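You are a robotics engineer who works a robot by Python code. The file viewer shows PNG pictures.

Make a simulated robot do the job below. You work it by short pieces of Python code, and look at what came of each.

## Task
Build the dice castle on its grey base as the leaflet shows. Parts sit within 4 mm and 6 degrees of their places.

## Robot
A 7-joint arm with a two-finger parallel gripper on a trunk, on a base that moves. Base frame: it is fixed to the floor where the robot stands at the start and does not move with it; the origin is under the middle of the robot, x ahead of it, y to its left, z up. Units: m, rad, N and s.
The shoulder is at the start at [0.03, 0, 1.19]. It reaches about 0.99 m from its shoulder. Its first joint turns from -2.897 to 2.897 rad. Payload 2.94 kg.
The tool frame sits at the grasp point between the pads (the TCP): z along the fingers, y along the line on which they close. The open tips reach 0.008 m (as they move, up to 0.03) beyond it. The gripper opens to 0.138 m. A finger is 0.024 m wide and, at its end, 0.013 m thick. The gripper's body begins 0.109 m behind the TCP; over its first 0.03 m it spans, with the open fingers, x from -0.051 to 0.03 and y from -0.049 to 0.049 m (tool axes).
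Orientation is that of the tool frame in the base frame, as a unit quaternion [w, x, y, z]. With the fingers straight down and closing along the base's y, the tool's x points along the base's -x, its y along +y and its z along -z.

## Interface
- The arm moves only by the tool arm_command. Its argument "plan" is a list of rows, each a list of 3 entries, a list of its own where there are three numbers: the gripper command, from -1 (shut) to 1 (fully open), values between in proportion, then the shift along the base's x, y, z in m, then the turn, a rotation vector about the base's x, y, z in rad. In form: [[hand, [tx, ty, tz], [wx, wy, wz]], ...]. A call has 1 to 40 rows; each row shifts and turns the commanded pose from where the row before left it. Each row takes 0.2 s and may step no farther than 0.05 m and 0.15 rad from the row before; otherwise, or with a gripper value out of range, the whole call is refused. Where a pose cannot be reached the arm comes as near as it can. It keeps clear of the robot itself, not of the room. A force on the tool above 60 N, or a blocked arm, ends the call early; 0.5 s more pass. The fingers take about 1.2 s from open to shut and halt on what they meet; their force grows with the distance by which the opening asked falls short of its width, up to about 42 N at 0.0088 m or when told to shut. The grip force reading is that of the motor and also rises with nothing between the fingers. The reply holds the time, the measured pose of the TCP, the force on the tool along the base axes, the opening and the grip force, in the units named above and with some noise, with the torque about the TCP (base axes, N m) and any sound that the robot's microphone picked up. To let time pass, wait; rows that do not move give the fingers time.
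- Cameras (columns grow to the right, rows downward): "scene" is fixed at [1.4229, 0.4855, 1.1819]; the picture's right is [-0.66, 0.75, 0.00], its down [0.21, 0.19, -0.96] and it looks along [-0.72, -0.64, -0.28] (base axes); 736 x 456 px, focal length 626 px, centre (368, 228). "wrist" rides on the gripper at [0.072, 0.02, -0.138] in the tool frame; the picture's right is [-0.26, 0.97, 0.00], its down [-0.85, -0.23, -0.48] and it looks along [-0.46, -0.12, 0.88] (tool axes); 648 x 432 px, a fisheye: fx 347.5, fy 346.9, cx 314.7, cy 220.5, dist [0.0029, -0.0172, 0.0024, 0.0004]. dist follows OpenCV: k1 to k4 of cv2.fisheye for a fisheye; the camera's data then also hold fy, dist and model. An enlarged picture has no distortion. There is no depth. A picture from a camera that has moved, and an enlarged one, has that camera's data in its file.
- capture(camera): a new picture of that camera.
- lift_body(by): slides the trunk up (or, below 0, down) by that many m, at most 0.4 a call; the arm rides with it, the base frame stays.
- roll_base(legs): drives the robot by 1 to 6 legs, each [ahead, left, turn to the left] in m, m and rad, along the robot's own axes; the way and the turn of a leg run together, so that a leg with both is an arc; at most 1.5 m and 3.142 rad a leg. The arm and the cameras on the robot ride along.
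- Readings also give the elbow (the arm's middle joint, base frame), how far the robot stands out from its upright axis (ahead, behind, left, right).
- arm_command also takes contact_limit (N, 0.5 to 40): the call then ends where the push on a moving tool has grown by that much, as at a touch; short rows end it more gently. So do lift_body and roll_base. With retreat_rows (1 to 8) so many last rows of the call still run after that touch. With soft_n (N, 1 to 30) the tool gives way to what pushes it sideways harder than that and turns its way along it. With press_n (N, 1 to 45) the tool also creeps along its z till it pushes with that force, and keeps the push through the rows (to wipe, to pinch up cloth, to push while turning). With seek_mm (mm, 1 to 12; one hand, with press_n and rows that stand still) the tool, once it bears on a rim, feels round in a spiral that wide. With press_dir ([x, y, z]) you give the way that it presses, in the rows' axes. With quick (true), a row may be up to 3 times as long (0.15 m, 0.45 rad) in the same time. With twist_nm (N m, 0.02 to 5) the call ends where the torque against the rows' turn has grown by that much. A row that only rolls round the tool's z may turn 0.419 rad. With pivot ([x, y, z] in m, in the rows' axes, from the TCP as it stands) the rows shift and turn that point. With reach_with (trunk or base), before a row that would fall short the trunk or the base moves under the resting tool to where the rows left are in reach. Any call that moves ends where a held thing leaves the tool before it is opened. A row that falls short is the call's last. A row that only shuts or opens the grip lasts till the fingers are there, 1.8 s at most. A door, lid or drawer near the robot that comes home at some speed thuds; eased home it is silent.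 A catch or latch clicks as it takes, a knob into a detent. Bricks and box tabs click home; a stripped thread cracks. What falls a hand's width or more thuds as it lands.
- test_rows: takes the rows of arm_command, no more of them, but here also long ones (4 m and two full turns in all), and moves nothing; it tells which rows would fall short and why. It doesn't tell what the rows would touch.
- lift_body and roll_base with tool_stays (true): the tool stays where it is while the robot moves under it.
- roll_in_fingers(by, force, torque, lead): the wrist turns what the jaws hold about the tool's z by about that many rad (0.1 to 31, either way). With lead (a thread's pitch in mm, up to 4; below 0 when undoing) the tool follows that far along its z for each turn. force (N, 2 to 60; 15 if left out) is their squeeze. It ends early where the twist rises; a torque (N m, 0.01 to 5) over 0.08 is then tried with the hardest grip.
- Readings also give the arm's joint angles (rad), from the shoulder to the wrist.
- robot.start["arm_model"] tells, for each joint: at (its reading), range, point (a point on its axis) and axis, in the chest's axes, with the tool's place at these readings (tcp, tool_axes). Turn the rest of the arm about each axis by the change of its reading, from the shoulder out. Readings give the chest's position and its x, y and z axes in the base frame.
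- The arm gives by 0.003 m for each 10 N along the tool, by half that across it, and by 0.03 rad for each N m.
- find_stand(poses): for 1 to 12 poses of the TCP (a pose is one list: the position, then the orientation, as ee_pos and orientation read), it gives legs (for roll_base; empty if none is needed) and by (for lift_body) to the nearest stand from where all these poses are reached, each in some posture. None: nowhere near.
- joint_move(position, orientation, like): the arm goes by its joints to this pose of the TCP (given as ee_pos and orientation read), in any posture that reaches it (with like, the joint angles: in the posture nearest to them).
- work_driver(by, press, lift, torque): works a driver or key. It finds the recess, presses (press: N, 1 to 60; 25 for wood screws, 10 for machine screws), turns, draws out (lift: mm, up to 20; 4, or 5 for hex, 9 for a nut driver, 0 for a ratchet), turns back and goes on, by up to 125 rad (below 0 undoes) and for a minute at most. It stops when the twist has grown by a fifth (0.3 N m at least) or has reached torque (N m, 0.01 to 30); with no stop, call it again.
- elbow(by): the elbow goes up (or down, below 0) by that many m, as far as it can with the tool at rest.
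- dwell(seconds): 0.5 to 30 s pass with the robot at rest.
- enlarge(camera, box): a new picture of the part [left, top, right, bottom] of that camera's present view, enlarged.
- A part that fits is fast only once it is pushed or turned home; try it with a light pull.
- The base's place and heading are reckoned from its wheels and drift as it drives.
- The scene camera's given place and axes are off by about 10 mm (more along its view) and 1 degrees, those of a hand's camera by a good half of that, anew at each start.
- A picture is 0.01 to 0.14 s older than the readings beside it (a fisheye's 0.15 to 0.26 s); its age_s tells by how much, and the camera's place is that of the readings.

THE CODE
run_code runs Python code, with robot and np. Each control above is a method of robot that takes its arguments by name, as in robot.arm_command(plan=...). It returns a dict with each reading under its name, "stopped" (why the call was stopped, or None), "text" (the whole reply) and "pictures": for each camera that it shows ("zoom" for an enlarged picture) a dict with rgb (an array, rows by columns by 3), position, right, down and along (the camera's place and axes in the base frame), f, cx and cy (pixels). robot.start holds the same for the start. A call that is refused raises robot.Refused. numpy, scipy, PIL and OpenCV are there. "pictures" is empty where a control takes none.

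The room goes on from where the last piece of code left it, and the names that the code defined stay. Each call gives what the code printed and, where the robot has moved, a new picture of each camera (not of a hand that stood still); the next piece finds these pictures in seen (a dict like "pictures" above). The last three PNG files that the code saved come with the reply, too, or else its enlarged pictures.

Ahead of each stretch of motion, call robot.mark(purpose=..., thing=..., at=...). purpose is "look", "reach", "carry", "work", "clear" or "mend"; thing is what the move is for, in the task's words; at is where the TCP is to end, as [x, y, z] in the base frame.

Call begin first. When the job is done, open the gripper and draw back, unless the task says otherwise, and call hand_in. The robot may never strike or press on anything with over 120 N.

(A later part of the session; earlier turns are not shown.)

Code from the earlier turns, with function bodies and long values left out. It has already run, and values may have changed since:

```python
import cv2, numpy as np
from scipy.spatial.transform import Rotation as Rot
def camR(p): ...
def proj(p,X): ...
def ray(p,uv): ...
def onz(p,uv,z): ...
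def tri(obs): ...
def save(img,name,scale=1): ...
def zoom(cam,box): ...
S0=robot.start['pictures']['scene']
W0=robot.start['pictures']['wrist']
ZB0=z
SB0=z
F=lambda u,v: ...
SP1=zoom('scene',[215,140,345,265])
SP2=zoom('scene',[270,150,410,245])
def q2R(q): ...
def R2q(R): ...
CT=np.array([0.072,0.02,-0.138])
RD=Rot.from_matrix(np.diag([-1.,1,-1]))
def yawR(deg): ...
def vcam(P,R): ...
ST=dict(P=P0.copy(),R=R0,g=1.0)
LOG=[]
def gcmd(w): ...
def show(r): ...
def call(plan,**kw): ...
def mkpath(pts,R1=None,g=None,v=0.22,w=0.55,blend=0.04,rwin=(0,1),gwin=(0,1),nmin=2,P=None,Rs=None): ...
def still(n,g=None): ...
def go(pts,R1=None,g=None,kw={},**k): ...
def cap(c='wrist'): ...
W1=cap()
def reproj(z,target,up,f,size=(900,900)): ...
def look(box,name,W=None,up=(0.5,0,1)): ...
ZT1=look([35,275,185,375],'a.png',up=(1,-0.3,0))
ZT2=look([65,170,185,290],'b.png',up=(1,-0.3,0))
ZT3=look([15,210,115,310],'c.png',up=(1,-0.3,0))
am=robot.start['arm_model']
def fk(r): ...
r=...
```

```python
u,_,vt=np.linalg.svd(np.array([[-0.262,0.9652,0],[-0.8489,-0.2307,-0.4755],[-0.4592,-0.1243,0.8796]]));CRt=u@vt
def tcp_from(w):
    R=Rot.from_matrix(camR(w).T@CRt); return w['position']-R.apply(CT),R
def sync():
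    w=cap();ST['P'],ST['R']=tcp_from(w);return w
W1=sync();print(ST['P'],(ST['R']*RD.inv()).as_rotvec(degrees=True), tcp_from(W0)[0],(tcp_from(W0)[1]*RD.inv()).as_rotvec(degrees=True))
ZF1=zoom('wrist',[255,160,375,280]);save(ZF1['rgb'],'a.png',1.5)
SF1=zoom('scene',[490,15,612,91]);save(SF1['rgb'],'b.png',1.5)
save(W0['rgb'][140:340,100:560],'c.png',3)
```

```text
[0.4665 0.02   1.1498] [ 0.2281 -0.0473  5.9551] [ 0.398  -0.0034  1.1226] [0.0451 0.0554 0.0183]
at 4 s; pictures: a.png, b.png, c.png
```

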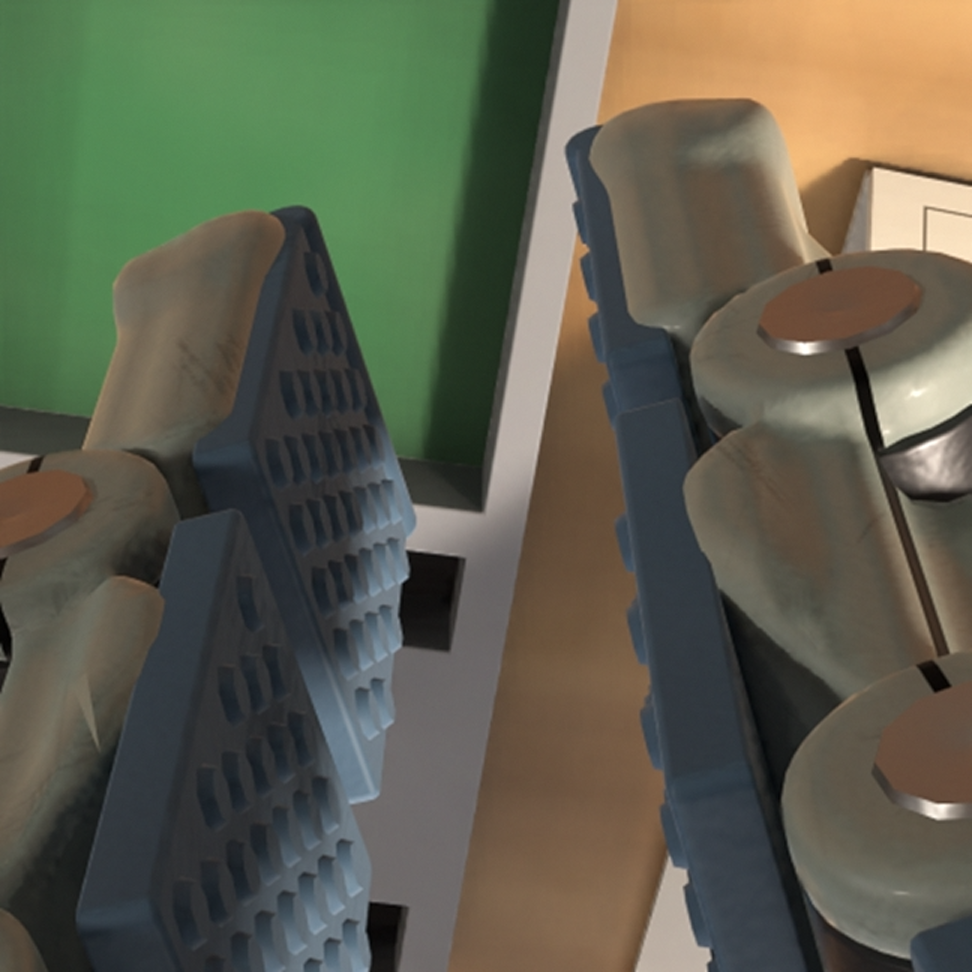

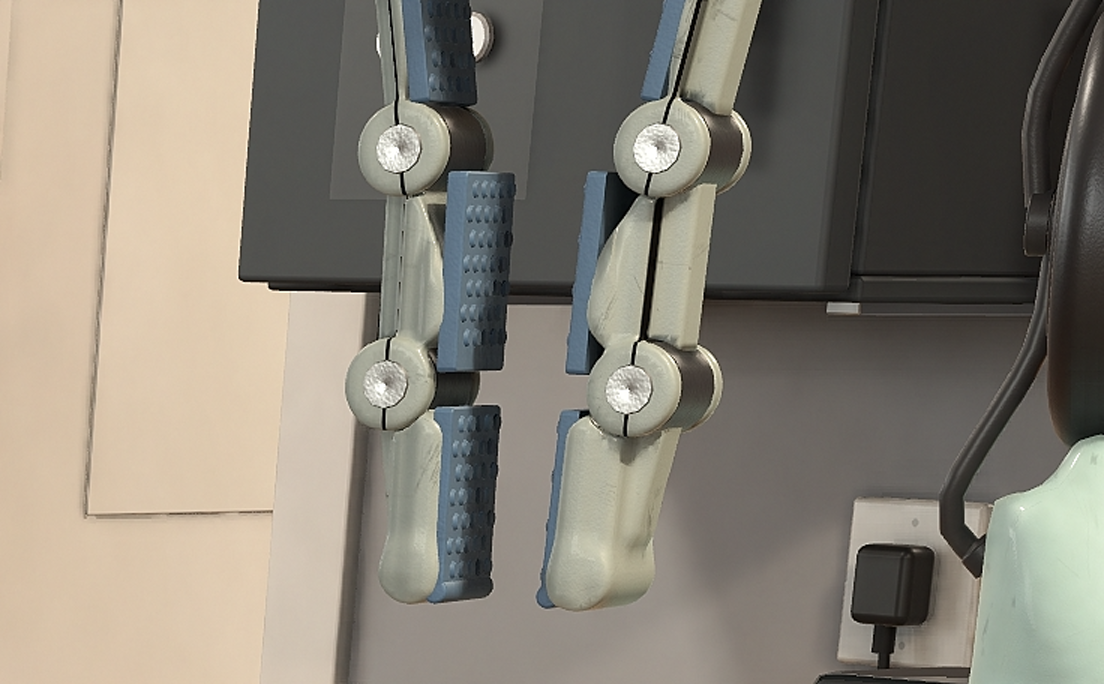

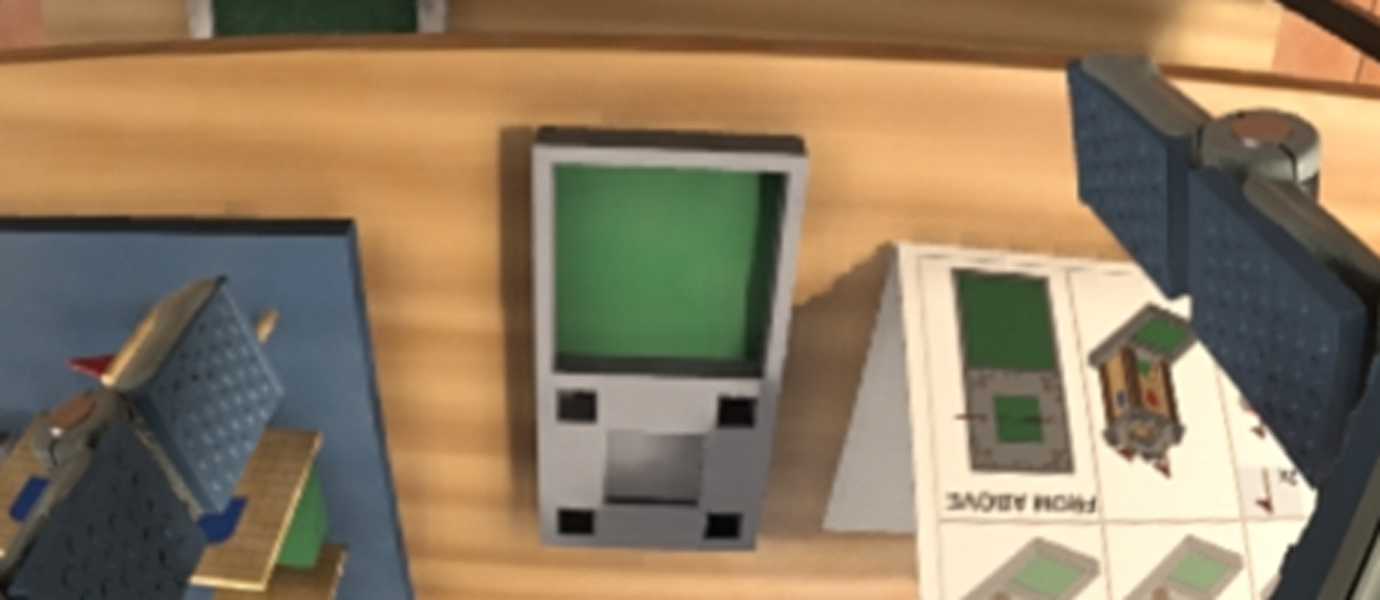

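```python
from scipy.optimize import least_squares
PAR={};PRI={};OBS=[];CON=[]
def par(n,v,s=None):
    PAR[n]=np.atleast_1d(np.array(v,float))
    if s is not None: PRI[n]=(PAR[n].copy(),np.array(s,float))
par('wt',[0,0,0],0.004);par('wr',[0,0,0],0.007);par('st',[0,0,0],0.012);par('sr',[0,0,0],0.013)
def is_scene(p): return np.linalg.norm(p['position']-S0['position'])<1e-3
def cor(p,Q=None):
    Q=Q or PAR;q=dict(p);M=camR(p)
    if is_scene(p):
        q['position']=p['position']+Q['st'];M=Rot.from_rotvec(Q['sr']).apply(M)
    else:
        Rt=p.get('Rt')
        if Rt is None: Rt=p['Rt']=tcp_from(p)[1]
        q['position']=p['position']+Rt.apply(Q['wt']);M=Rot.from_rotvec(Rt.apply(Q['wr'])).apply(M)
    q['right'],q['down'],q['along']=M;return q
for z in (ZT1,ZT2,ZT3): z['Rt']=tcp_from(W1)[1]
def U(u,v,s=1.5): return ((u+.5)/s-.5,(v+.5)/s-.5)
def ob(p,uv,fn,sig=1.5,name=''):
    if isinstance(fn,str):
        name=fn;fn=(lambda n:(lambda Q:Q[n]))(fn)
    OBS.append((p,np.array(uv,float),fn,sig,name))
def free(n,obs,sig=2):
    par(n,tri([(cor(p),uv) for p,uv in obs])[0])
    for p,uv in obs: ob(p,uv,n,sig)
def solve(verbose=True,thr=3):
    names=list(PAR);idx=np.cumsum([0]+[len(PAR[n]) for n in names])
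    def unp(x): return {n:x[idx[i]:idx[i+1]] for i,n in enumerate(names)}
    groups={}
    for o in OBS: groups.setdefault(id(o[0]),[]).append(o)
    G=[(g[0][0],np.array([o[1] for o in g]),[o[2] for o in g],np.array([o[3] for o in g])[:,None],g) for g in groups.values()]
    def res(x):
        Q=unp(x);r=[]
        for p,uv,fns,sg,_ in G: r.append(((proj(cor(p,Q),np.array([f(Q) for f in fns]))-uv)/sg).ravel())
        for n,(m,s) in PRI.items(): r.append((Q[n]-m)/s)
        for c in CON: r.append(np.atleast_1d(c(Q)))
        return np.concatenate(r)
    s=least_squares(res,np.concatenate([PAR[n] for n in names]),loss='soft_l1',f_scale=1.5,x_scale=0.001,max_nfev=25)
    PAR.update(unp(s.x));sd=unp(np.sqrt(np.diag(np.linalg.pinv(s.jac.T@s.jac))));ST['sd']=sd
    if verbose:
        print('rms',np.sqrt(np.mean(s.fun**2)))
        for p,uv,fns,sg,g in G:
            e=proj(cor(p),np.array([f(PAR) for f in fns]))-uv
            for o,ee in zip(g,e):
                if np.abs(ee).max()>thr*o[3]: print('  out',o[4],o[1],ee)
        for n in ('wt','wr','st','sr'): print(n,PAR[n],sd[n])
def rz(a): return np.array([[np.cos(a),-np.sin(a),0],[np.sin(a),np.cos(a),0],[0,0,1]])
par('B',[0.675,-0.075,0.85,-0.31]);par('sock',[0.038,0.04,0.01]);par('rec',[0.025,-0.025,0.025]);par('out',[0.056,-0.182,0.059,0.025]);par('btr',[-0.06,-0.175,0.051])
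def BP(Q,x,y,z=0): return Q['B'][:3]+rz(Q['B'][3])@np.array([x,y,z])
def f_sock(i,j,a,b): return lambda Q:BP(Q,i*Q['sock'][0]+a*Q['sock'][2],j*Q['sock'][1]+b*Q['sock'][2])
def f_rect(n,a,b,bot=0): return lambda Q:BP(Q,Q[n][0 if a>0 else 1],b*Q[n][2],-Q['out'][3]*bot)
CO=[(1,1),(1,-1),(-1,-1),(-1,1)]  # far-left, far-right, near-right, near-left
def obs_base(p,d,T=lambda u,v:(u,v),sig=1.2):
    for k,pts in d.items():
        for (a,b),uv in zip(CO,pts):
            if uv is None: continue
            ob(p,T(*uv),f_sock(*k,a,b) if isinstance(k,tuple) else (f_rect('out',a,b,1) if k=='bot' else f_rect(k,a,b)),sig,'base'+str((k,a,b)))
obs_base(ZB0,{'out':[(218,53),(504,61),(508,591),(152,576)],(1,1):[(238,70),(287,71),(286,108),(235,107)],(1,-1):[(431,76),(479,77),(480,114),(430,113)],(-1,1):[(220,223),(272,224),(270,267),(216,265)],(-1,-1):[(428,229),(480,231),(480,274),(427,272)],'rec':[(294,117),(418,121),(416,220),(286,215)],'btr':[(209,287),(484,296),(484,569),(177,557)],'bot':[None,None,(503,617),(160,604)]},F)
obs_base(SB0,{'out':[(274,315),(59,191)],'bot':[(273,391),(59,263)],(1,1):[(281,297),(244,275),(301,263),(340,284)],(1,-1):[(135,214),(101,195),(157,185),(191,204)],(-1,1):[(504,250),(464,230),(518,220),(558,239)],(-1,-1):[(349,173),(314,155),(365,146),(402,164)],'rec':[(303,257),(212,205),(347,180),(442,228)],'btr':[(589,235),(388,141),(652,92)]})
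for n,a,b in [('peg1',(538,127),(350,167)),('peg2',(448,91),(539,284)),('peg3',(367,58),(710,389)),('peg4',(293,29),(864,484))]: free(n,[(SP1,U(*a)),(ZT1,b)])
for n,a,z,b in [('sAl',(738,171),ZT2,(417,114)),('sAr',(601,125),ZT2,(716,222)),('sBl',(523,97),ZT3,(383,403)),('sBr',(405,59),ZT3,(651,541)),('bkl',(423,209),ZT1,(224,401)),('bkr',(297,158),ZT1,(430,511)),('gtl',(223,127),ZT1,(547,573)),('gtr',(114,86),ZT1,(719,665)),
  ('f1t',(945,325),ZT2,(347,607)),('f2t',(813,277),ZT2,(630,679)),('f1b',(944,552),ZT2,(191,718)),('f2b',(813,494),ZT2,(459,779)),('rtl',(493,499),ZT2,(262,63)),('rbl',(494,636),ZT2,(189,146)),('rfl',(664,609),ZT2,(177,321)),('sAb',(733,607),ZT2,(144,385)),('sBb',(524,505),ZT2,(566,506)),('bkb',(441,658),ZT2,(162,68))]: free(n,[(SP2,U(*a)),(z,b)])
par('tz',0.85)
CON.append(lambda Q:np.array([Q[n][2]-Q['tz'][0] for n in ('f1b','f2b','sAb','sBb','bkb')])/0.0004)
CON.append(lambda Q:np.array([Q['peg1'][2]-Q[n][2] for n in ('peg2','peg3','peg4')]+[Q['sAl'][2]-Q[n][2] for n in ('sAr','sBl','sBr','bkl','bkr','gtl','gtr')]+[Q['f1t'][2]-Q['f2t'][2]])/0.0004)
# fingers
par('pad',[0.011,0.035],[0.002,0.005]);par('fo1',[0.0085,0.03],[0.001,0.001]);par('fo0',[0.0695,0.008],[0.001,0.001]);par('capo',[0.014,0.017,-0.04],0.01)
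def f_pad(w,k,sx,sy,top):
    P,R=tcp_from(w);M=R.as_matrix();return lambda Q:P+M@np.array([sx*Q['pad'][0],sy*Q[k][0],Q[k][1]-top*Q['pad'][1]])
def f_cap(w,k,sx,sy):
    P,R=tcp_from(w);M=R.as_matrix();return lambda Q:P+M@np.array([sx*Q['capo'][0],sy*(Q[k][0]+Q['capo'][1]),Q[k][1]+Q['capo'][2]])
for s,uv in [((1,-1,0),(308,205)),((-1,-1,0),(416,525)),((-1,-1,1),(378,797)),((1,-1,1),(250,445)),((1,1,0),(565,135)),((1,1,1),(606,346))]: ob(ZF1,U(*uv),f_pad(W1,'fo1',*s),5,'pad')
ob(ZF1,U(840,303),f_cap(W1,'fo1',1,1),3,'cap')
for s,uv in [((-1,-1,0),(451,602)),((1,-1,0),(492,598)),((-1,-1,1),(458,408)),((1,-1,1),(501,406)),((-1,1,1),(559,411))]: ob(SF1,U(*uv),f_pad(W1,'fo1',*s),2,'padS')
ob(SF1,U(385,384),f_cap(W1,'fo1',-1,-1),1.2,'capS');ob(SF1,U(628,388),f_cap(W1,'fo1',-1,1),1.2,'capS')
C0=lambda u,v:np.array(U(u,v,3))+[100,140]
for s,uv in [((1,-1,0),(222,277)),((-1,-1,0),(284,392)),((-1,-1,1),(222,513)),((1,-1,1),(143,390)),((1,1,0),(1067,66)),((-1,1,0),(1079,197)),((-1,1,1),(1166,296)),((1,1,1),(1168,140))]: ob(W0,C0(*uv),f_pad(W0,'fo0',*s),1.2,'pad0')
ob(W0,C0(72,411),f_cap(W0,'fo0',1,-1),1,'cap0');ob(W0,C0(1259,128),f_cap(W0,'fo0',1,1),1,'cap0')
solve()
for n in PAR: print(n,PAR[n],ST['sd'][n])
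```

```text
rms 0.6112656479845671
  out padS [300.5    401.1667] [-7.4622 -1.184 ]
wt [0.0012 0.0009 0.004 ] [0.0007 0.0004 0.0018]
wr [0.0029 0.0012 0.0091] [0.0017 0.002  0.0026]
st [ 0.0067  0.0037 -0.0011] [0.0082 0.0051 0.002 ]
sr [ 0.0116  0.0049 -0.0002] [0.0015 0.0015 0.0031]
wt [0.0012 0.0009 0.004 ] [0.0007 0.0004 0.0018]
wr [0.0029 0.0012 0.0091] [0.0017 0.002  0.0026]
st [ 0.0067  0.0037 -0.0011] [0.0082 0.0051 0.002 ]
sr [ 0.0116  0.0049 -0.0002] [0.0015 0.0015 0.0031]
B [ 0.6691 -0.0752  0.8453 -0.3142] [0.0022 0.001  0.0026 0.0027]
sock [0.0398 0.0398 0.0101] [0.0003 0.0003 0.0001]
rec [ 0.0253 -0.0252  0.0251] [0.0004 0.0003 0.0003]
out [ 0.059  -0.1789  0.0596  0.0236] [0.0005 0.0015 0.0005 0.0004]
btr [-0.0601 -0.1713  0.0515] [0.0006 0.0014 0.0005]
peg1 [ 0.7611 -0.3011  0.984 ] [0.0028 0.0029 0.0019]
peg2 [ 0.7415 -0.3676  0.984 ] [0.0028 0.0034 0.0019]
peg3 [ 0.7218 -0.4344  0.9841] [0.0027 0.004  0.0019]
peg4 [ 0.7022 -0.5013  0.984 ] [0.0027 0.0047 0.0019]
sAl [ 0.6088 -0.2409  0.9529] [0.0016 0.0023 0.002 ]
sAr [ 0.5894 -0.306   0.953 ] [0.0016 0.0029 0.002 ]
sBl [ 0.5778 -0.3455  0.953 ] [0.0016 0.0033 0.002 ]
sBr [ 0.5581 -0.4105  0.9529] [0.0016 0.0039 0.002 ]
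bkl [ 0.6931 -0.2657  0.9529] [0.0022 0.0026 0.002 ]
bkr [ 0.6736 -0.3306  0.9529] [0.0022 0.0031 0.002 ]
gtl [ 0.6617 -0.3712  0.953 ] [0.0022 0.0035 0.0021]
gtr [ 0.6424 -0.4363  0.9529] [0.0022 0.0041 0.0021]
f1t [ 0.5329 -0.2346  0.9016] [0.0012 0.0024 0.0024]
f2t [ 0.5146 -0.2963  0.9015] [0.0012 0.003  0.0024]
f1b [ 0.5333 -0.2332  0.8401] [0.0012 0.0024 0.0029]
f2b [ 0.5149 -0.2948  0.84  ] [0.0013 0.003  0.0029]
rtl [ 0.6694 -0.2665  0.876 ] [0.002  0.0027 0.0027]
rbl [ 0.6692 -0.2666  0.8404] [0.0021 0.0027 0.003 ]
rfl [ 0.6237 -0.2518  0.841 ] [0.0017 0.0026 0.003 ]
sAb [ 0.6087 -0.2407  0.84  ] [0.0016 0.0025 0.0029]
sBb [ 0.5778 -0.3454  0.84  ] [0.0016 0.0034 0.0029]
bkb [ 0.6899 -0.2648  0.8401] [0.0022 0.0027 0.0029]
tz [0.84] [0.0029]
pad [0.0119 0.033 ] [0.0002 0.0005]
fo1 [0.0092 0.0287] [0.0002 0.001 ]
fo0 [0.0701 0.0089] [0.0007 0.001 ]
capo [ 0.0133  0.0127 -0.0369] [0.0003 0.0003 0.0005]
at 4 s; pictures: none, as the robot has not moved
```

```python
CON.append(lambda Q:(Q['sock'][:2]-0.04)/0.0001)
CON.append(lambda Q:(np.linalg.norm(Q['peg1']-Q['peg4'])-0.21)/0.0007)
solve()
d=PAR['peg1']-PAR['peg4'];TY=np.degrees(np.arctan2(-d[0],d[1]));TU=rz(np.radians(TY))[:,0];TV=rz(np.radians(TY))[:,1];EZ=np.array([0,0,1.])
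rc=(PAR['rbl']+PAR['rfl'])/2-0.024*TV;print(TY,rc,PAR['B'],PAR['tz'])
G=rc+0.007*TU;G[2]=PAR['tz'][0]+0.040
robot.mark(purpose='reach',thing='green ramp',at=G.tolist())
def go(pts,R1=None,g=None,kw={},tail=1,**k):
    pl=mkpath(pts,R1,g,**k); pl+=still(tail,pl[-1][0]); r=call(pl,**kw); show(r); sync(); pr(); return r
def pr(): print('TCP',ST['P'],'rpy',(ST['R']*RD.inv()).as_euler('ZYX',degrees=True)[::-1])
r=go([[G[0],G[1],1.01]],yawR(TY),gcmd(0.07))
```

```text
rms 0.6091805108908498
  out padS [300.5    401.1667] [-7.4046 -1.1747]
wt [0.0015 0.001  0.0033] [0.0004 0.0004 0.0012]
wr [0.003  0.0015 0.0089] [0.0017 0.0018 0.0025]
st [ 0.0115  0.0062 -0.0008] [0.0029 0.003  0.002 ]
sr [0.0116 0.0049 0.    ] [0.0015 0.0015 0.003 ]
-16.3782225493764 [ 0.6406 -0.2836  0.8391] [ 0.6703 -0.0755  0.8439 -0.314 ] [0.8385]
{'t': 7.0, 'stopped': None, 'ee_pos': [0.649, -0.2853, 1.0116], 'orientation': [-0.004, 0.142, 0.99, -0.001], 'contact_force': [-0.3, 0.1, -0.9], 'wrist_torque': [0.0, -0.04, -0.02], 'opening': 0.0709, 'grasp_force': 0.1}
TCP [ 0.6487 -0.2861  1.0116] rpy [ -0.1084   0.222  -16.1387]
at 7 s; pictures: scene, wrist
```

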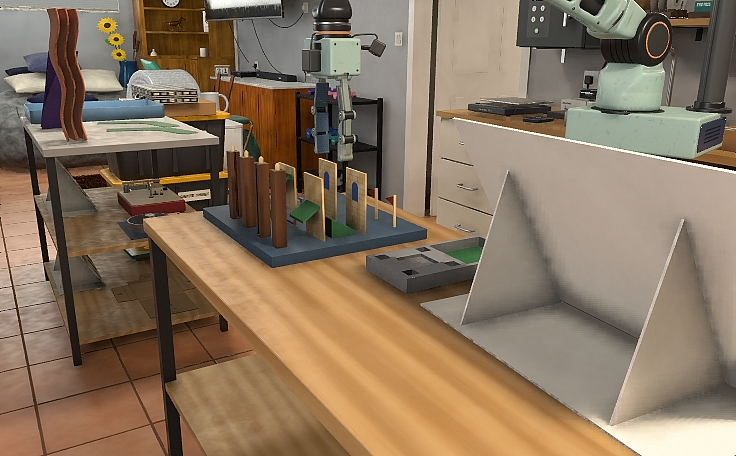

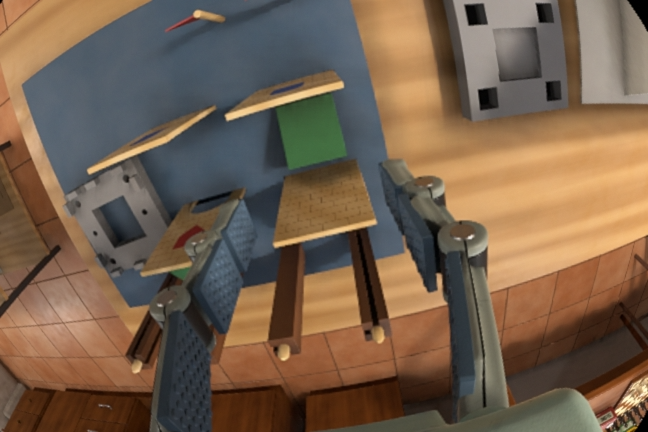

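```python
W2=sync();pr()
Z2a=zoom('wrist',[215,60,395,255]);save(Z2a['rgb'],'a.png',1.5)
Z2b=zoom('wrist',[445,0,575,130]);save(Z2b['rgb'],'b.png',1.5)
S2=zoom('scene',[250,70,420,175]);save(S2['rgb'],'c.png',1.5)
def pp(p,X,s=1.5): return np.round((proj(cor(p),X)+.5)*s-.5,1)
for n in ('sAl','sAr','bkl','bkr','rtl'): print(n,pp(Z2a,PAR[n]))
for k in CO: print(k,pp(Z2b,np.array([f_sock(*k,a,b)(PAR) for a,b in CO])).tolist())
```

```text
TCP [ 0.6487 -0.2861  1.0116] rpy [ -0.1084   0.222  -16.1387]
sAl [686.  159.7]
sAr [131.3 320.3]
bkl [826.7 813.6]
bkr [364.6 919.8]
rtl [693.5 508.7]
(1, 1) [[650.7, 718.3], [550.9, 742.5], [564.7, 641.6], [668.0, 615.6]]
(1, -1) [[265.8, 811.7], [172.5, 834.3], [173.2, 739.9], [269.6, 715.7]]
(-1, -1) [[282.5, 390.3], [175.5, 420.2], [176.4, 295.6], [287.6, 263.2]]
(-1, 1) [[727.2, 265.9], [611.5, 298.2], [629.8, 163.6], [750.4, 128.5]]
at 7 s; pictures: a.png, b.png, c.png
```

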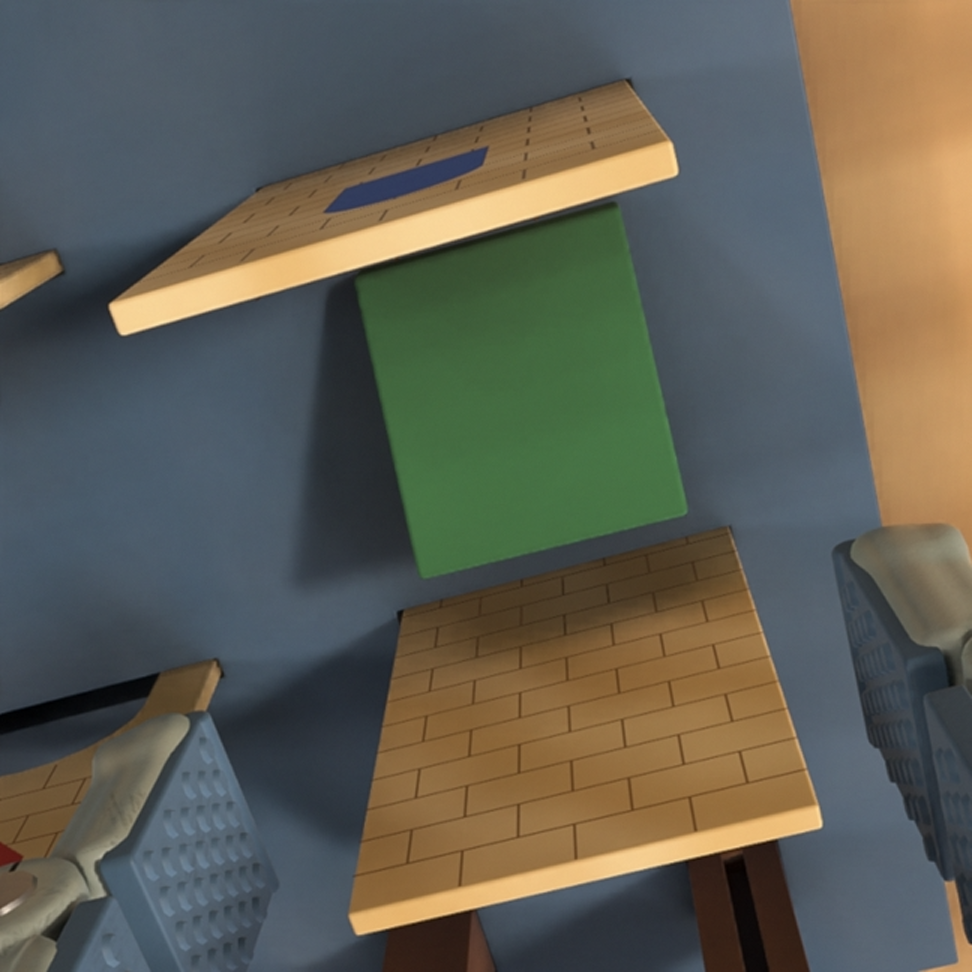

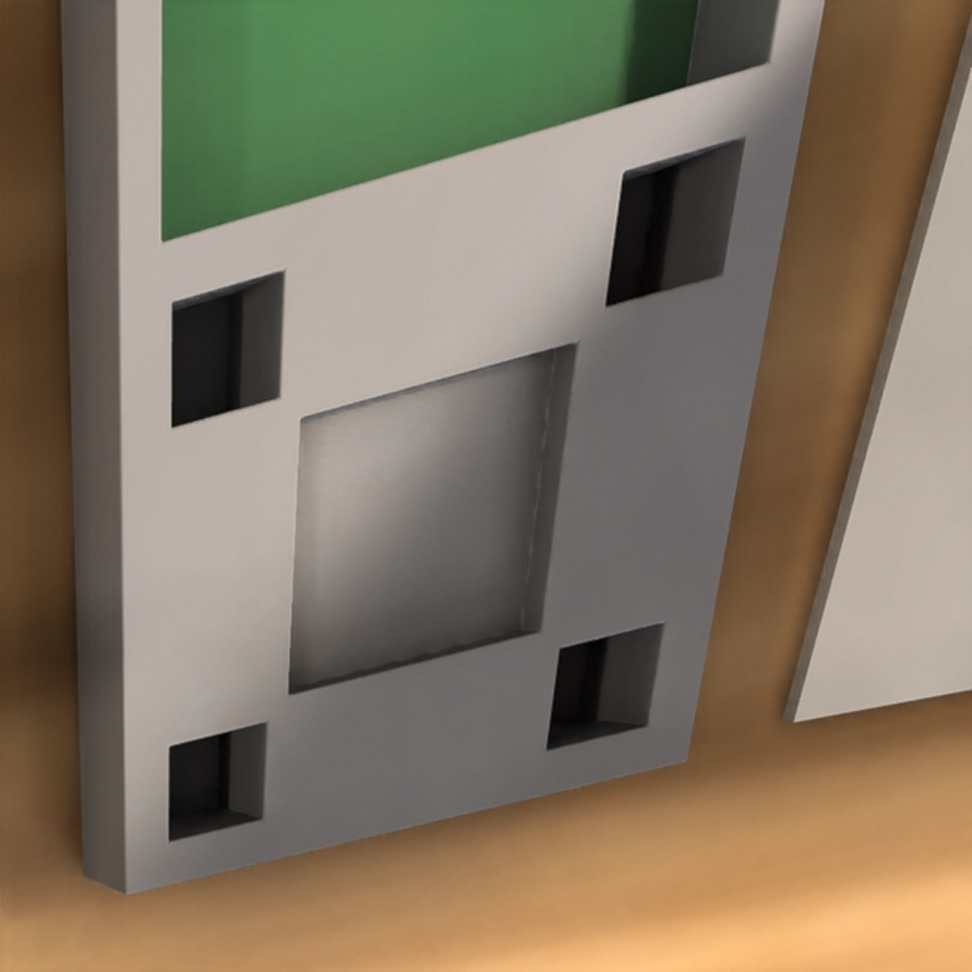

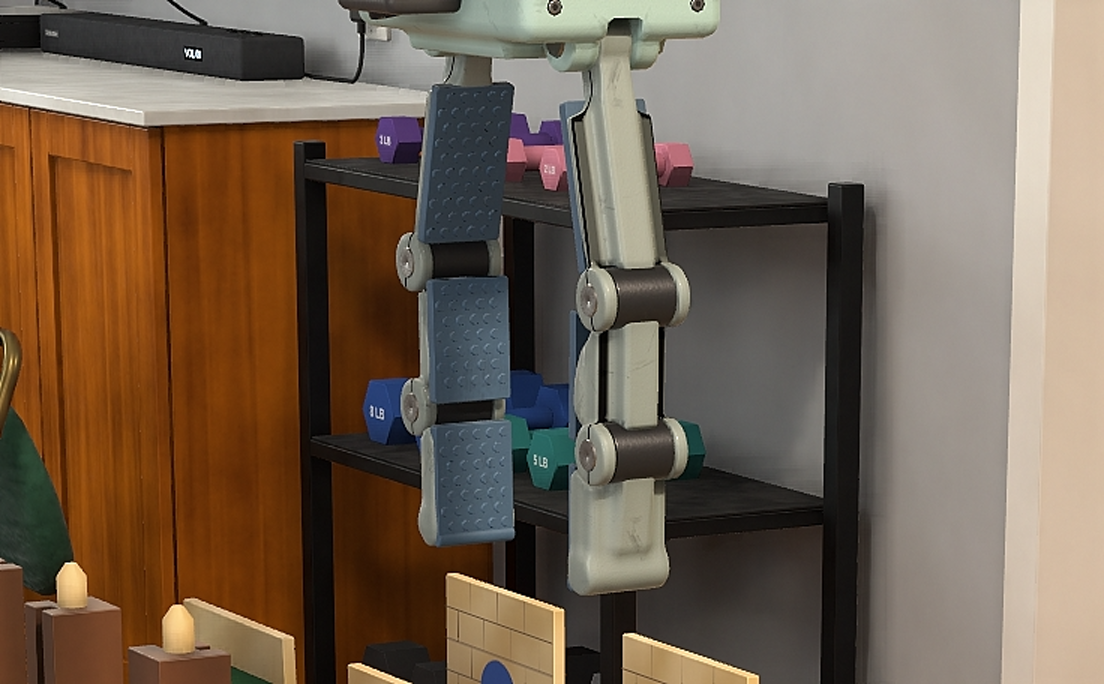

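```python
Z2c=zoom('wrist',[58,150,188,280]);save(Z2c['rgb'],'a.png',1.5)
Z2d=zoom('wrist',[262,240,400,378]);save(Z2d['rgb'],'b.png',1.5)
Z2e=zoom('wrist',[370,150,500,300]);save(Z2e['rgb'],'c.png',1.5)
for n in ('peg1','peg2'): print(n,pp(Z2d,PAR[n]))
for n in ('sBr','gtr'): print(n,pp(Z2c,PAR[n]))
```

```text
peg1 [812.8 670.4]
peg2 [178.  788.4]
sBr [305.8 229. ]
gtr [690.7 823. ]
at 7 s; pictures: a.png, b.png, c.png
```

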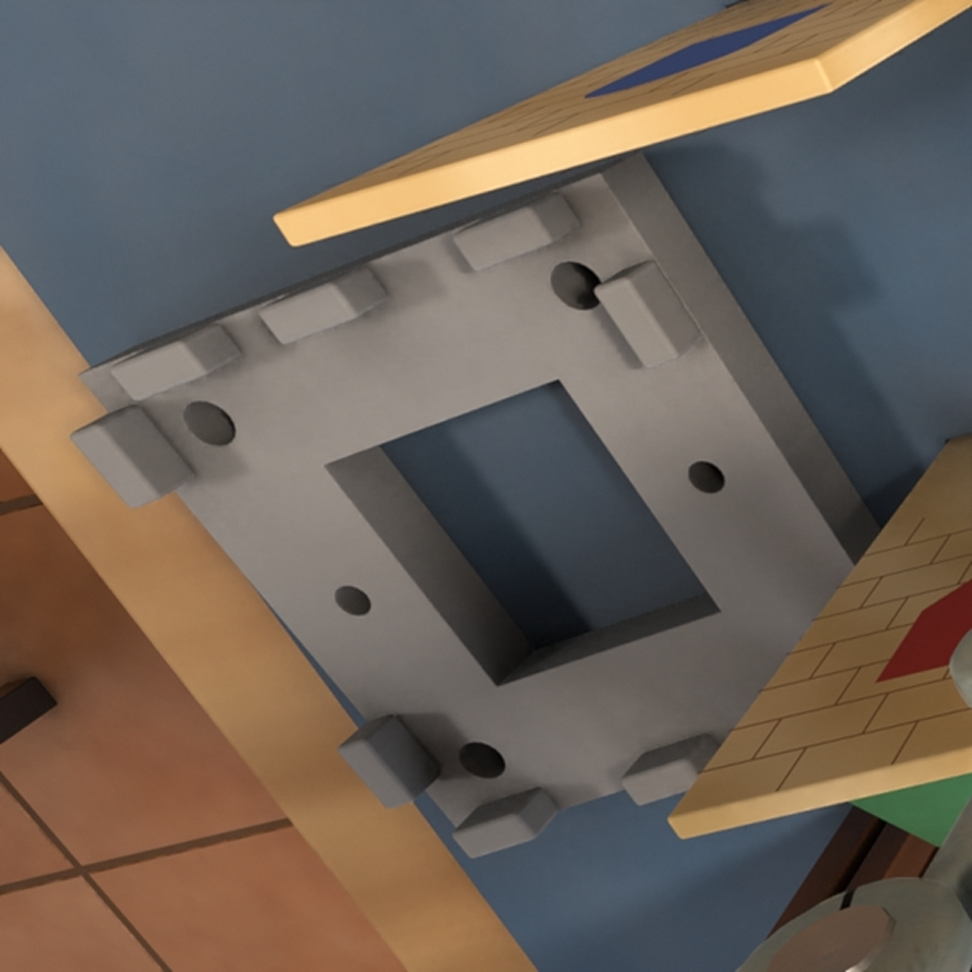

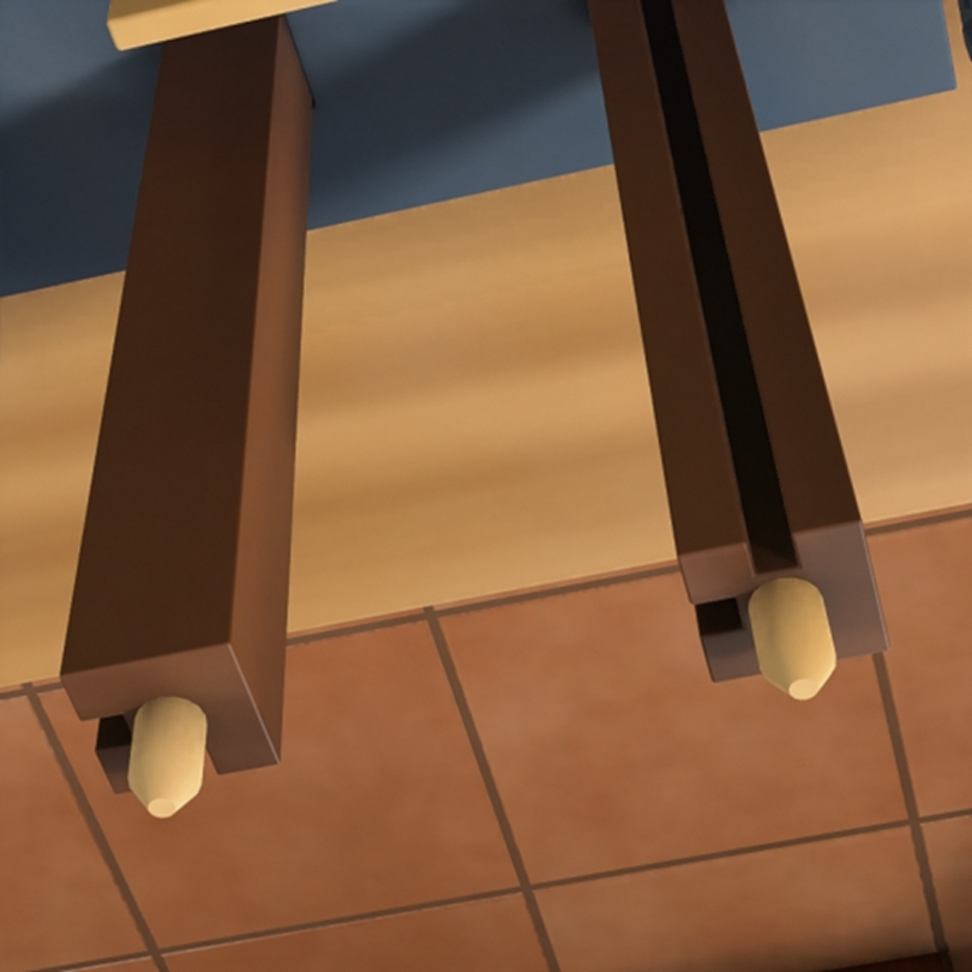

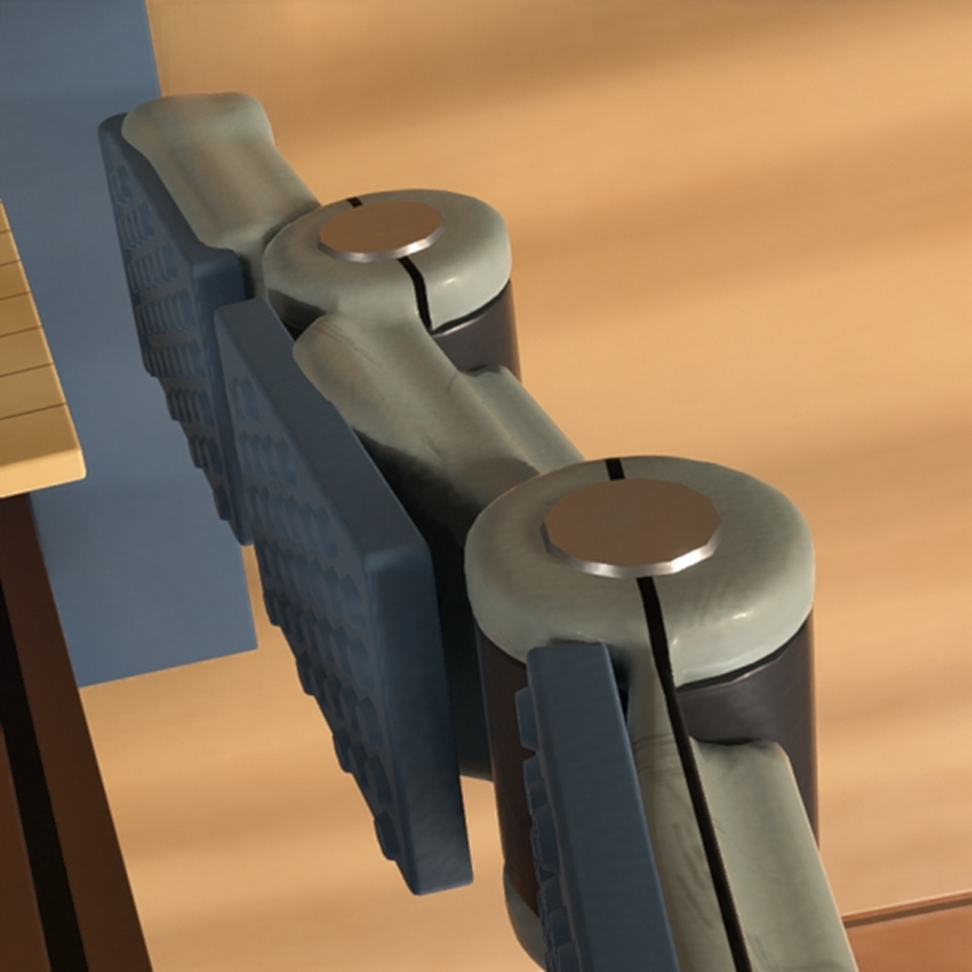

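```python
obs_base(Z2b,{(1,1):[(647,726),(547,750),(560,648),(664,623)],(1,-1):[(263,818),(169,841),(169,746),(267,723)],(-1,-1):[(280,397),(171,428),(172,302),(285,269)],(-1,1):[(723,274),(606,307),(624,171),(746,136)],'rec':[(540,631),(289,694),(301,418),(578,342)],'out':[(687,761),(127,894)],'btr':[(769,63),(162,242)],'bot':[None,(84,876)]},U)
for n,uv in [('sAl',(675,157)),('sAr',(116,319)),('bkl',(820,815)),('bkr',(353,924)),('rtl',(687,514))]: ob(Z2a,U(*uv),n)
for n,uv in [('sBr',(285,230)),('sBl',(823,76)),('gtr',(675,828))]: ob(Z2c,U(*uv),n)
ob(Z2d,U(802,689),'peg1');ob(Z2d,U(162,807),'peg2')
par('fo2',[0.0365,0.028],[0.001,0.002])
for s,uv in [((1,-1,0),(208,711)),((-1,-1,0),(280,883)),((1,-1,1),(131,861)),((1,1,0),(832,546))]: ob(Z2a,U(*uv),f_pad(W2,'fo2',*s),4,'pad2')
ob(Z2e,U(380,227),f_cap(W2,'fo2',1,1),3,'cap2')
for s,uv in [((-1,-1,0),(440,546)),((1,-1,0),(514,540)),((-1,-1,1),(437,426)),((1,-1,1),(512,421))]: ob(S2,U(*uv),f_pad(W2,'fo2',*s),2,'padS2')
ob(S2,U(409,407),f_cap(W2,'fo2',-1,-1),1.2,'capS2');ob(S2,U(586,454),f_cap(W2,'fo2',-1,1),1.2,'capS2')
def LP(v,x,y,z=0): return v[:3]+rz(v[3])@np.array([x,y,z])
par('RP',[0.64,-0.283,0.839,-0.286]);par('rd',[0.024,0.024,0.036,0.007])
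f_r=lambda a,b,top:(lambda Q:LP(Q['RP'],a*Q['rd'][0],b*Q['rd'][1],top*Q['rd'][2 if a>0 else 3]))
for s,uv in [((1,1,1),(687,514)),((1,-1,1),(422,579)),((-1,1,1),(620,208)),((-1,-1,1),(356,279))]: ob(Z2a,U(*uv),f_r(*s),1.5,'ramp')
for s,uv in [((1,1,1),(493,499)),((1,1,0),(494,636)),((-1,1,0),(664,609)),((-1,1,1),(664,580))]: ob(SP2,U(*uv),f_r(*s),1.5,'rampS')
for s,uv in [((1,1,1),(262,63)),((1,1,0),(189,146)),((-1,1,0),(177,321))]: ob(ZT2,uv,f_r(*s),2,'rampT')
par('RF',[0.58,-0.49,0.855,-0.286]);par('fd',[0.04,0.04,0.025,0.055])
f_f=lambda i,a,b:(lambda Q:LP(Q['RF'],a*Q['fd'][i],b*Q['fd'][i]))
for s,uv in [((0,-1,1),(575,285)),((0,-1,-1),(209,423)),((0,1,-1),(481,760)),((1,0,1),(706,477)),((1,0,-1),(352,600)),((2,-1,1),(559,380)),((2,-1,-1),(325,465)),((2,1,-1),(498,685)),((2,1,1),(720,611)),((3,-1,1),(600,174)),((3,-1,-1),(79,375))]: ob(Z2c,U(*uv),f_f(*s),1.5,'roof')
for s,uv in [((0,1,-1),(652,428)),((1,0,-1),(668,573)),((0,-1,-1),(684,723)),((2,1,1),(468,397)),((2,1,-1),(620,461)),((2,-1,-1),(638,655)),((3,-1,-1),(734,804))]: ob(ZT3,uv,f_f(*s),2,'roofT')
solve()
for n in PAR: print(n,PAR[n],ST['sd'][n])
```

```text
rms 0.6782471519659714
  out padS [300.5    401.1667] [-6.5409 -0.4943]
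wt [0.0021 0.0019 0.003 ] [0.0002 0.0002 0.0009]
wr [ 0.0066 -0.0006  0.0119] [0.0006 0.0009 0.0006]
st [ 0.0161  0.0016 -0.0025] [0.0015 0.0014 0.0018]
sr [ 0.0071  0.0046 -0.0058] [0.001  0.0013 0.0016]
wt [0.0021 0.0019 0.003 ] [0.0002 0.0002 0.0009]
wr [ 0.0066 -0.0006  0.0119] [0.0006 0.0009 0.0006]
st [ 0.0161  0.0016 -0.0025] [0.0015 0.0014 0.0018]
sr [ 0.0071  0.0046 -0.0058] [0.001  0.0013 0.0016]
B [ 0.6714 -0.0775  0.8442 -0.3169] [0.0003 0.0002 0.0009 0.0009]
sock [0.04   0.0399 0.0102] [0.0001 0.0001 0.    ]
rec [ 0.0254 -0.0253  0.0252] [0.0002 0.0002 0.0001]
out [ 0.0597 -0.1806  0.0598  0.0234] [0.0002 0.0003 0.0001 0.0003]
btr [-0.0601 -0.173   0.0518] [0.0002 0.0003 0.0001]
peg1 [ 0.7625 -0.3045  0.9854] [0.0005 0.0003 0.001 ]
peg2 [ 0.7427 -0.3718  0.9854] [0.0005 0.0004 0.001 ]
peg3 [ 0.7222 -0.4385  0.9855] [0.0007 0.0009 0.001 ]
peg4 [ 0.7022 -0.5057  0.9855] [0.0007 0.0007 0.001 ]
sAl [ 0.6084 -0.243   0.9538] [0.0003 0.0003 0.001 ]
sAr [ 0.5887 -0.3086  0.9539] [0.0003 0.0003 0.001 ]
sBl [ 0.577  -0.3483  0.954 ] [0.0003 0.0004 0.001 ]
sBr [ 0.5571 -0.4138  0.9539] [0.0003 0.0005 0.001 ]
bkl [ 0.6933 -0.2682  0.9536] [0.0005 0.0003 0.001 ]
bkr [ 0.6737 -0.3339  0.9537] [0.0004 0.0004 0.001 ]
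gtl [ 0.6619 -0.3749  0.9539] [0.0006 0.0007 0.001 ]
gtr [ 0.6419 -0.4404  0.9538] [0.0003 0.0005 0.001 ]
f1t [ 0.5328 -0.2371  0.9015] [0.0004 0.0006 0.0011]
f2t [ 0.5142 -0.2992  0.9015] [0.0004 0.0007 0.0011]
f1b [ 0.5334 -0.2359  0.8397] [0.0005 0.0006 0.001 ]
f2b [ 0.5147 -0.2979  0.8398] [0.0005 0.0006 0.001 ]
rtl [ 0.6702 -0.2698  0.876 ] [0.0004 0.0004 0.0011]
rbl [ 0.6702 -0.2701  0.8402] [0.0005 0.0006 0.0011]
rfl [ 0.6244 -0.255   0.8406] [0.0006 0.0007 0.0012]
sAb [ 0.6093 -0.2437  0.8397] [0.0005 0.0005 0.001 ]
sBb [ 0.5778 -0.3491  0.8398] [0.0005 0.0007 0.001 ]
bkb [ 0.691  -0.2683  0.8398] [0.0006 0.0006 0.001 ]
tz [0.8397] [0.001]
pad [0.012  0.0333] [0.0002 0.0003]
fo1 [0.0092 0.0289] [0.0002 0.0009]
fo0 [0.0707 0.009 ] [0.0003 0.0009]
capo [ 0.0137  0.0129 -0.0374] [0.0002 0.0003 0.0003]
fo2 [0.0364 0.0272] [0.0003 0.0009]
RP [ 0.6395 -0.2858  0.8404 -0.3092] [0.0003 0.0003 0.001  0.0052]
rd [0.0244 0.0246 0.0355 0.0072] [0.0002 0.0002 0.0006 0.0007]
RF [ 0.6075 -0.512   0.8559 -0.2162] [0.0002 0.0006 0.0012 0.0027]
fd [0.0399 0.0399 0.0258 0.0557] [0.0002 0.0004 0.0001 0.0002]
at 7 s; pictures: none, as the robot has not moved
```

```python
G=LP(PAR['RP'],0.007,0,0.0395)
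robot.mark(purpose='reach',thing='green ramp',at=G.tolist())
pl=mkpath([G],yawR(np.degrees(PAR['RP'][3])),gcmd(0.064),v=0.13,rwin=(0,0.4))
pl+=still(1,gcmd(0.064))+still(2,gcmd(0.042))
r=call(pl);show(r);W3=sync();pr()
Z3=zoom('wrist',[225,90,405,270]);save(Z3['rgb'],'a.png',1.5)
S3=zoom('scene',[280,170,410,250]);save(S3['rgb'],'b.png',1.5)
```

```text
{'t': 9.7, 'stopped': None, 'ee_pos': [0.648, -0.2867, 0.8791], 'orientation': [0.0, 0.154, 0.988, 0.002], 'contact_force': [0.7, 0.0, 0.0], 'wrist_torque': [0.01, -0.02, -0.02], 'opening': 0.0501, 'grasp_force': 32.9}
TCP [ 0.6456 -0.2878  0.8783] rpy [  0.1652   0.0672 -17.848 ]
at 10 s; pictures: scene, wrist, a.png, b.png
```

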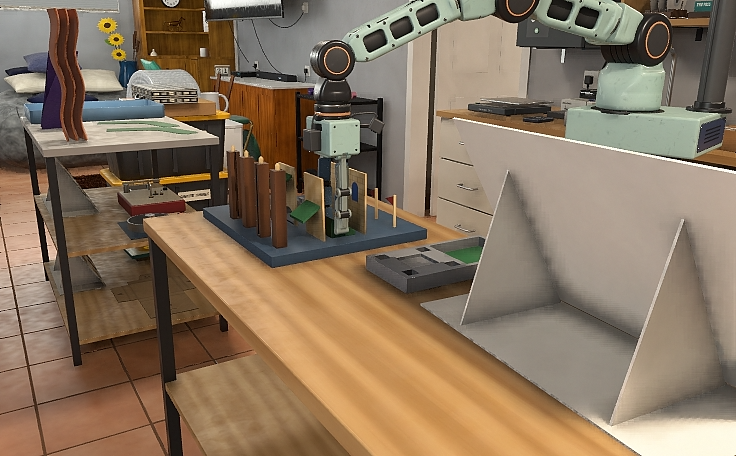

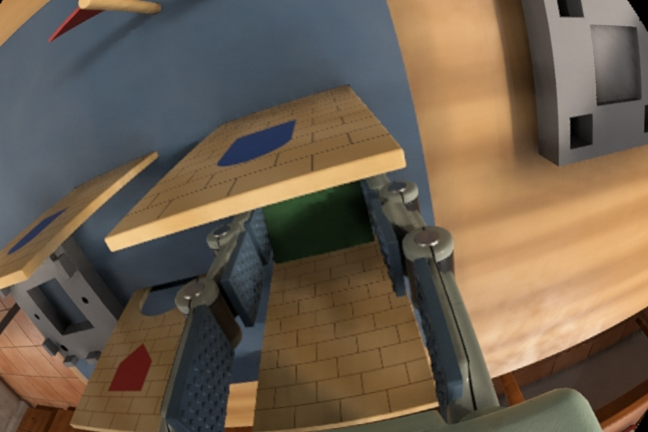

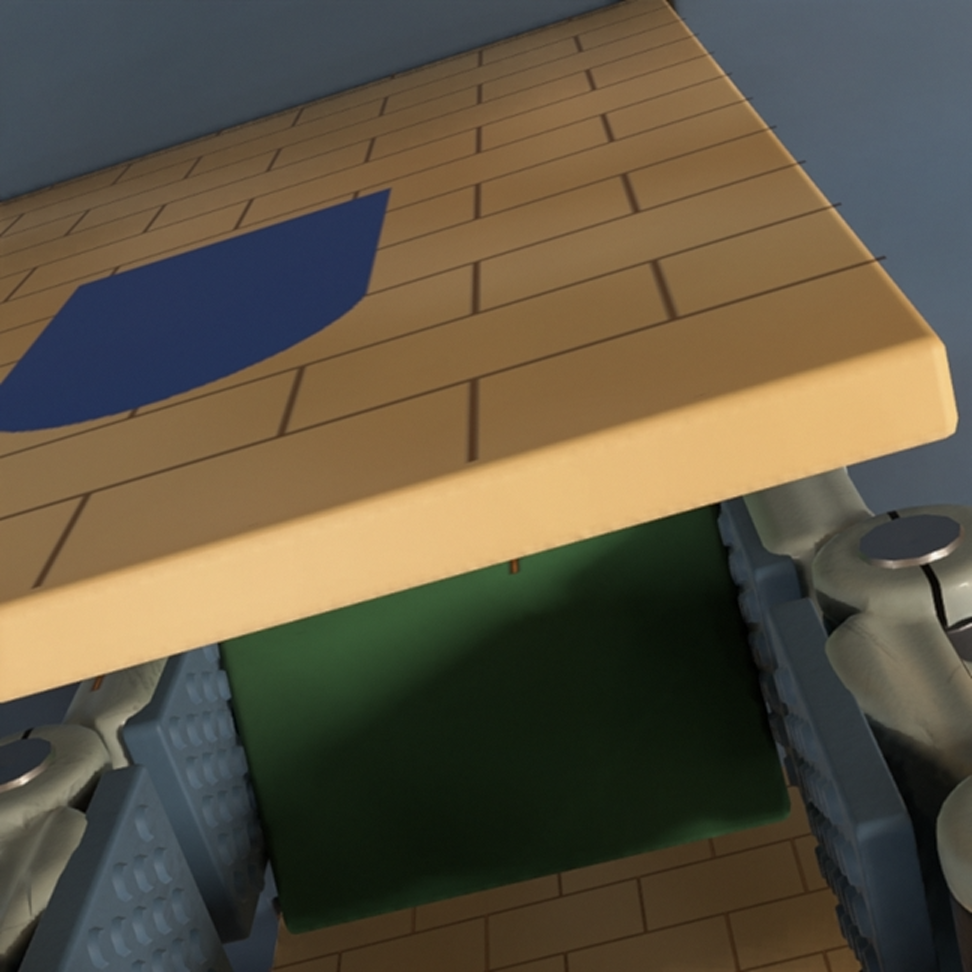

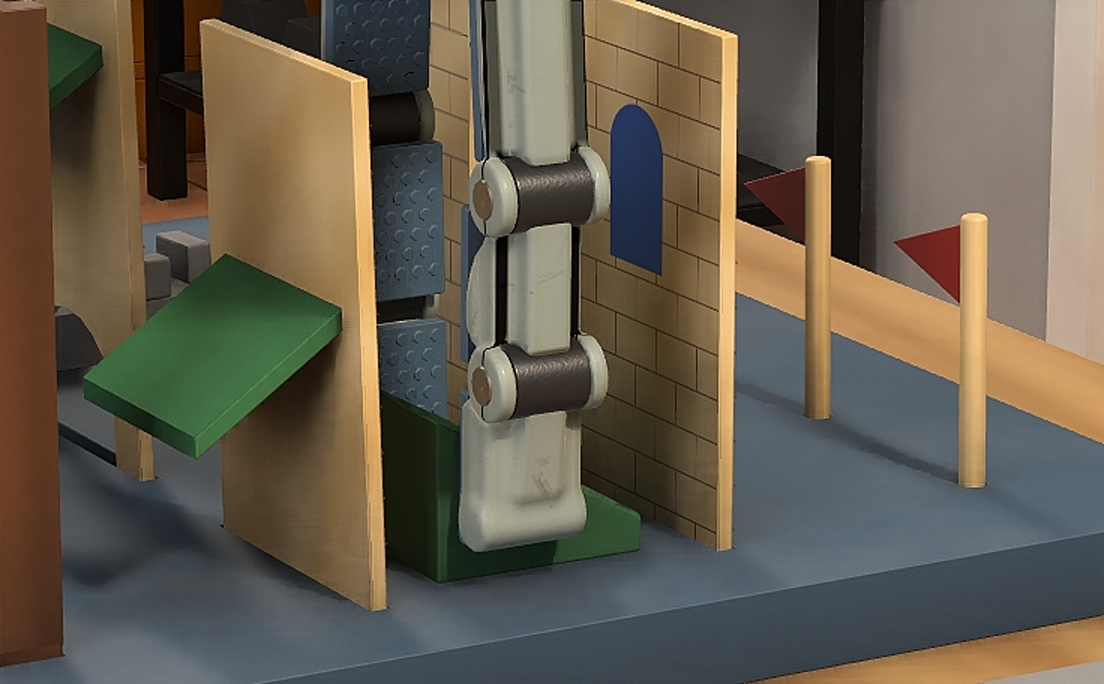

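```python
Z3b=zoom('wrist',[535,0,648,170]);save(Z3b['rgb'],'c.png',1.5)
ob(Z3,U(950,385),'sAl',5)
par('fo3',[0.026,0.0295],[0.001,0.002]);ob(Z3,U(910,538),f_cap(W3,'fo3',1,1),3,'cap3');ob(S3,U(481,385),f_cap(W3,'fo3',-1,1),1.2,'capS3')
print('ramp corners pred',pp(Z3,f_r(1,1,1)(PAR)),pp(Z3,f_r(1,-1,1)(PAR)))
BY=np.degrees(PAR['B'][3])
off=ST['R'].inv().apply(PAR['RP'][:3]-ST['P']);print(off)
Rt=yawR(BY);Tg=BP(PAR,0,0,-0.006)-Rt.apply(off)
robot.mark(purpose='carry',thing='green ramp',at=Tg.tolist())
P=ST['P']
r=go([P+0.035*EZ,P+0.04*EZ+0.09*TV,Tg+0.04*EZ,Tg+0.014*EZ],Rt,v=0.16,blend=0.025)
W4=sync();pr()
Z4=zoom('wrist',[225,100,405,280]);save(Z4['rgb'],'a.png',1.5)
S4=zoom('scene',[360,220,482,296]);save(S4['rgb'],'b.png',1.5)
print(Tg)
```

```text
ramp corners pred [792.4 834.8] [293.1 952. ]
[ 0.0063 -0.0001  0.0379]
{'t': 12.6, 'stopped': None, 'ee_pos': [0.6802, -0.0784, 0.8898], 'orientation': [0.0, 0.158, 0.987, 0.0], 'contact_force': [-0.5, 0.2, 0.0], 'wrist_torque': [-0.03, -0.02, 0.01], 'opening': 0.0501, 'grasp_force': 32.9}
TCP [ 0.6787 -0.0788  0.8901] rpy [  0.0297  -0.1448 -18.2642]
TCP [ 0.6787 -0.0788  0.8901] rpy [  0.0297  -0.1448 -18.2642]
[ 0.6774 -0.0794  0.8762]
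at 13 s; pictures: scene, wrist, c.png, a.png, b.png
```

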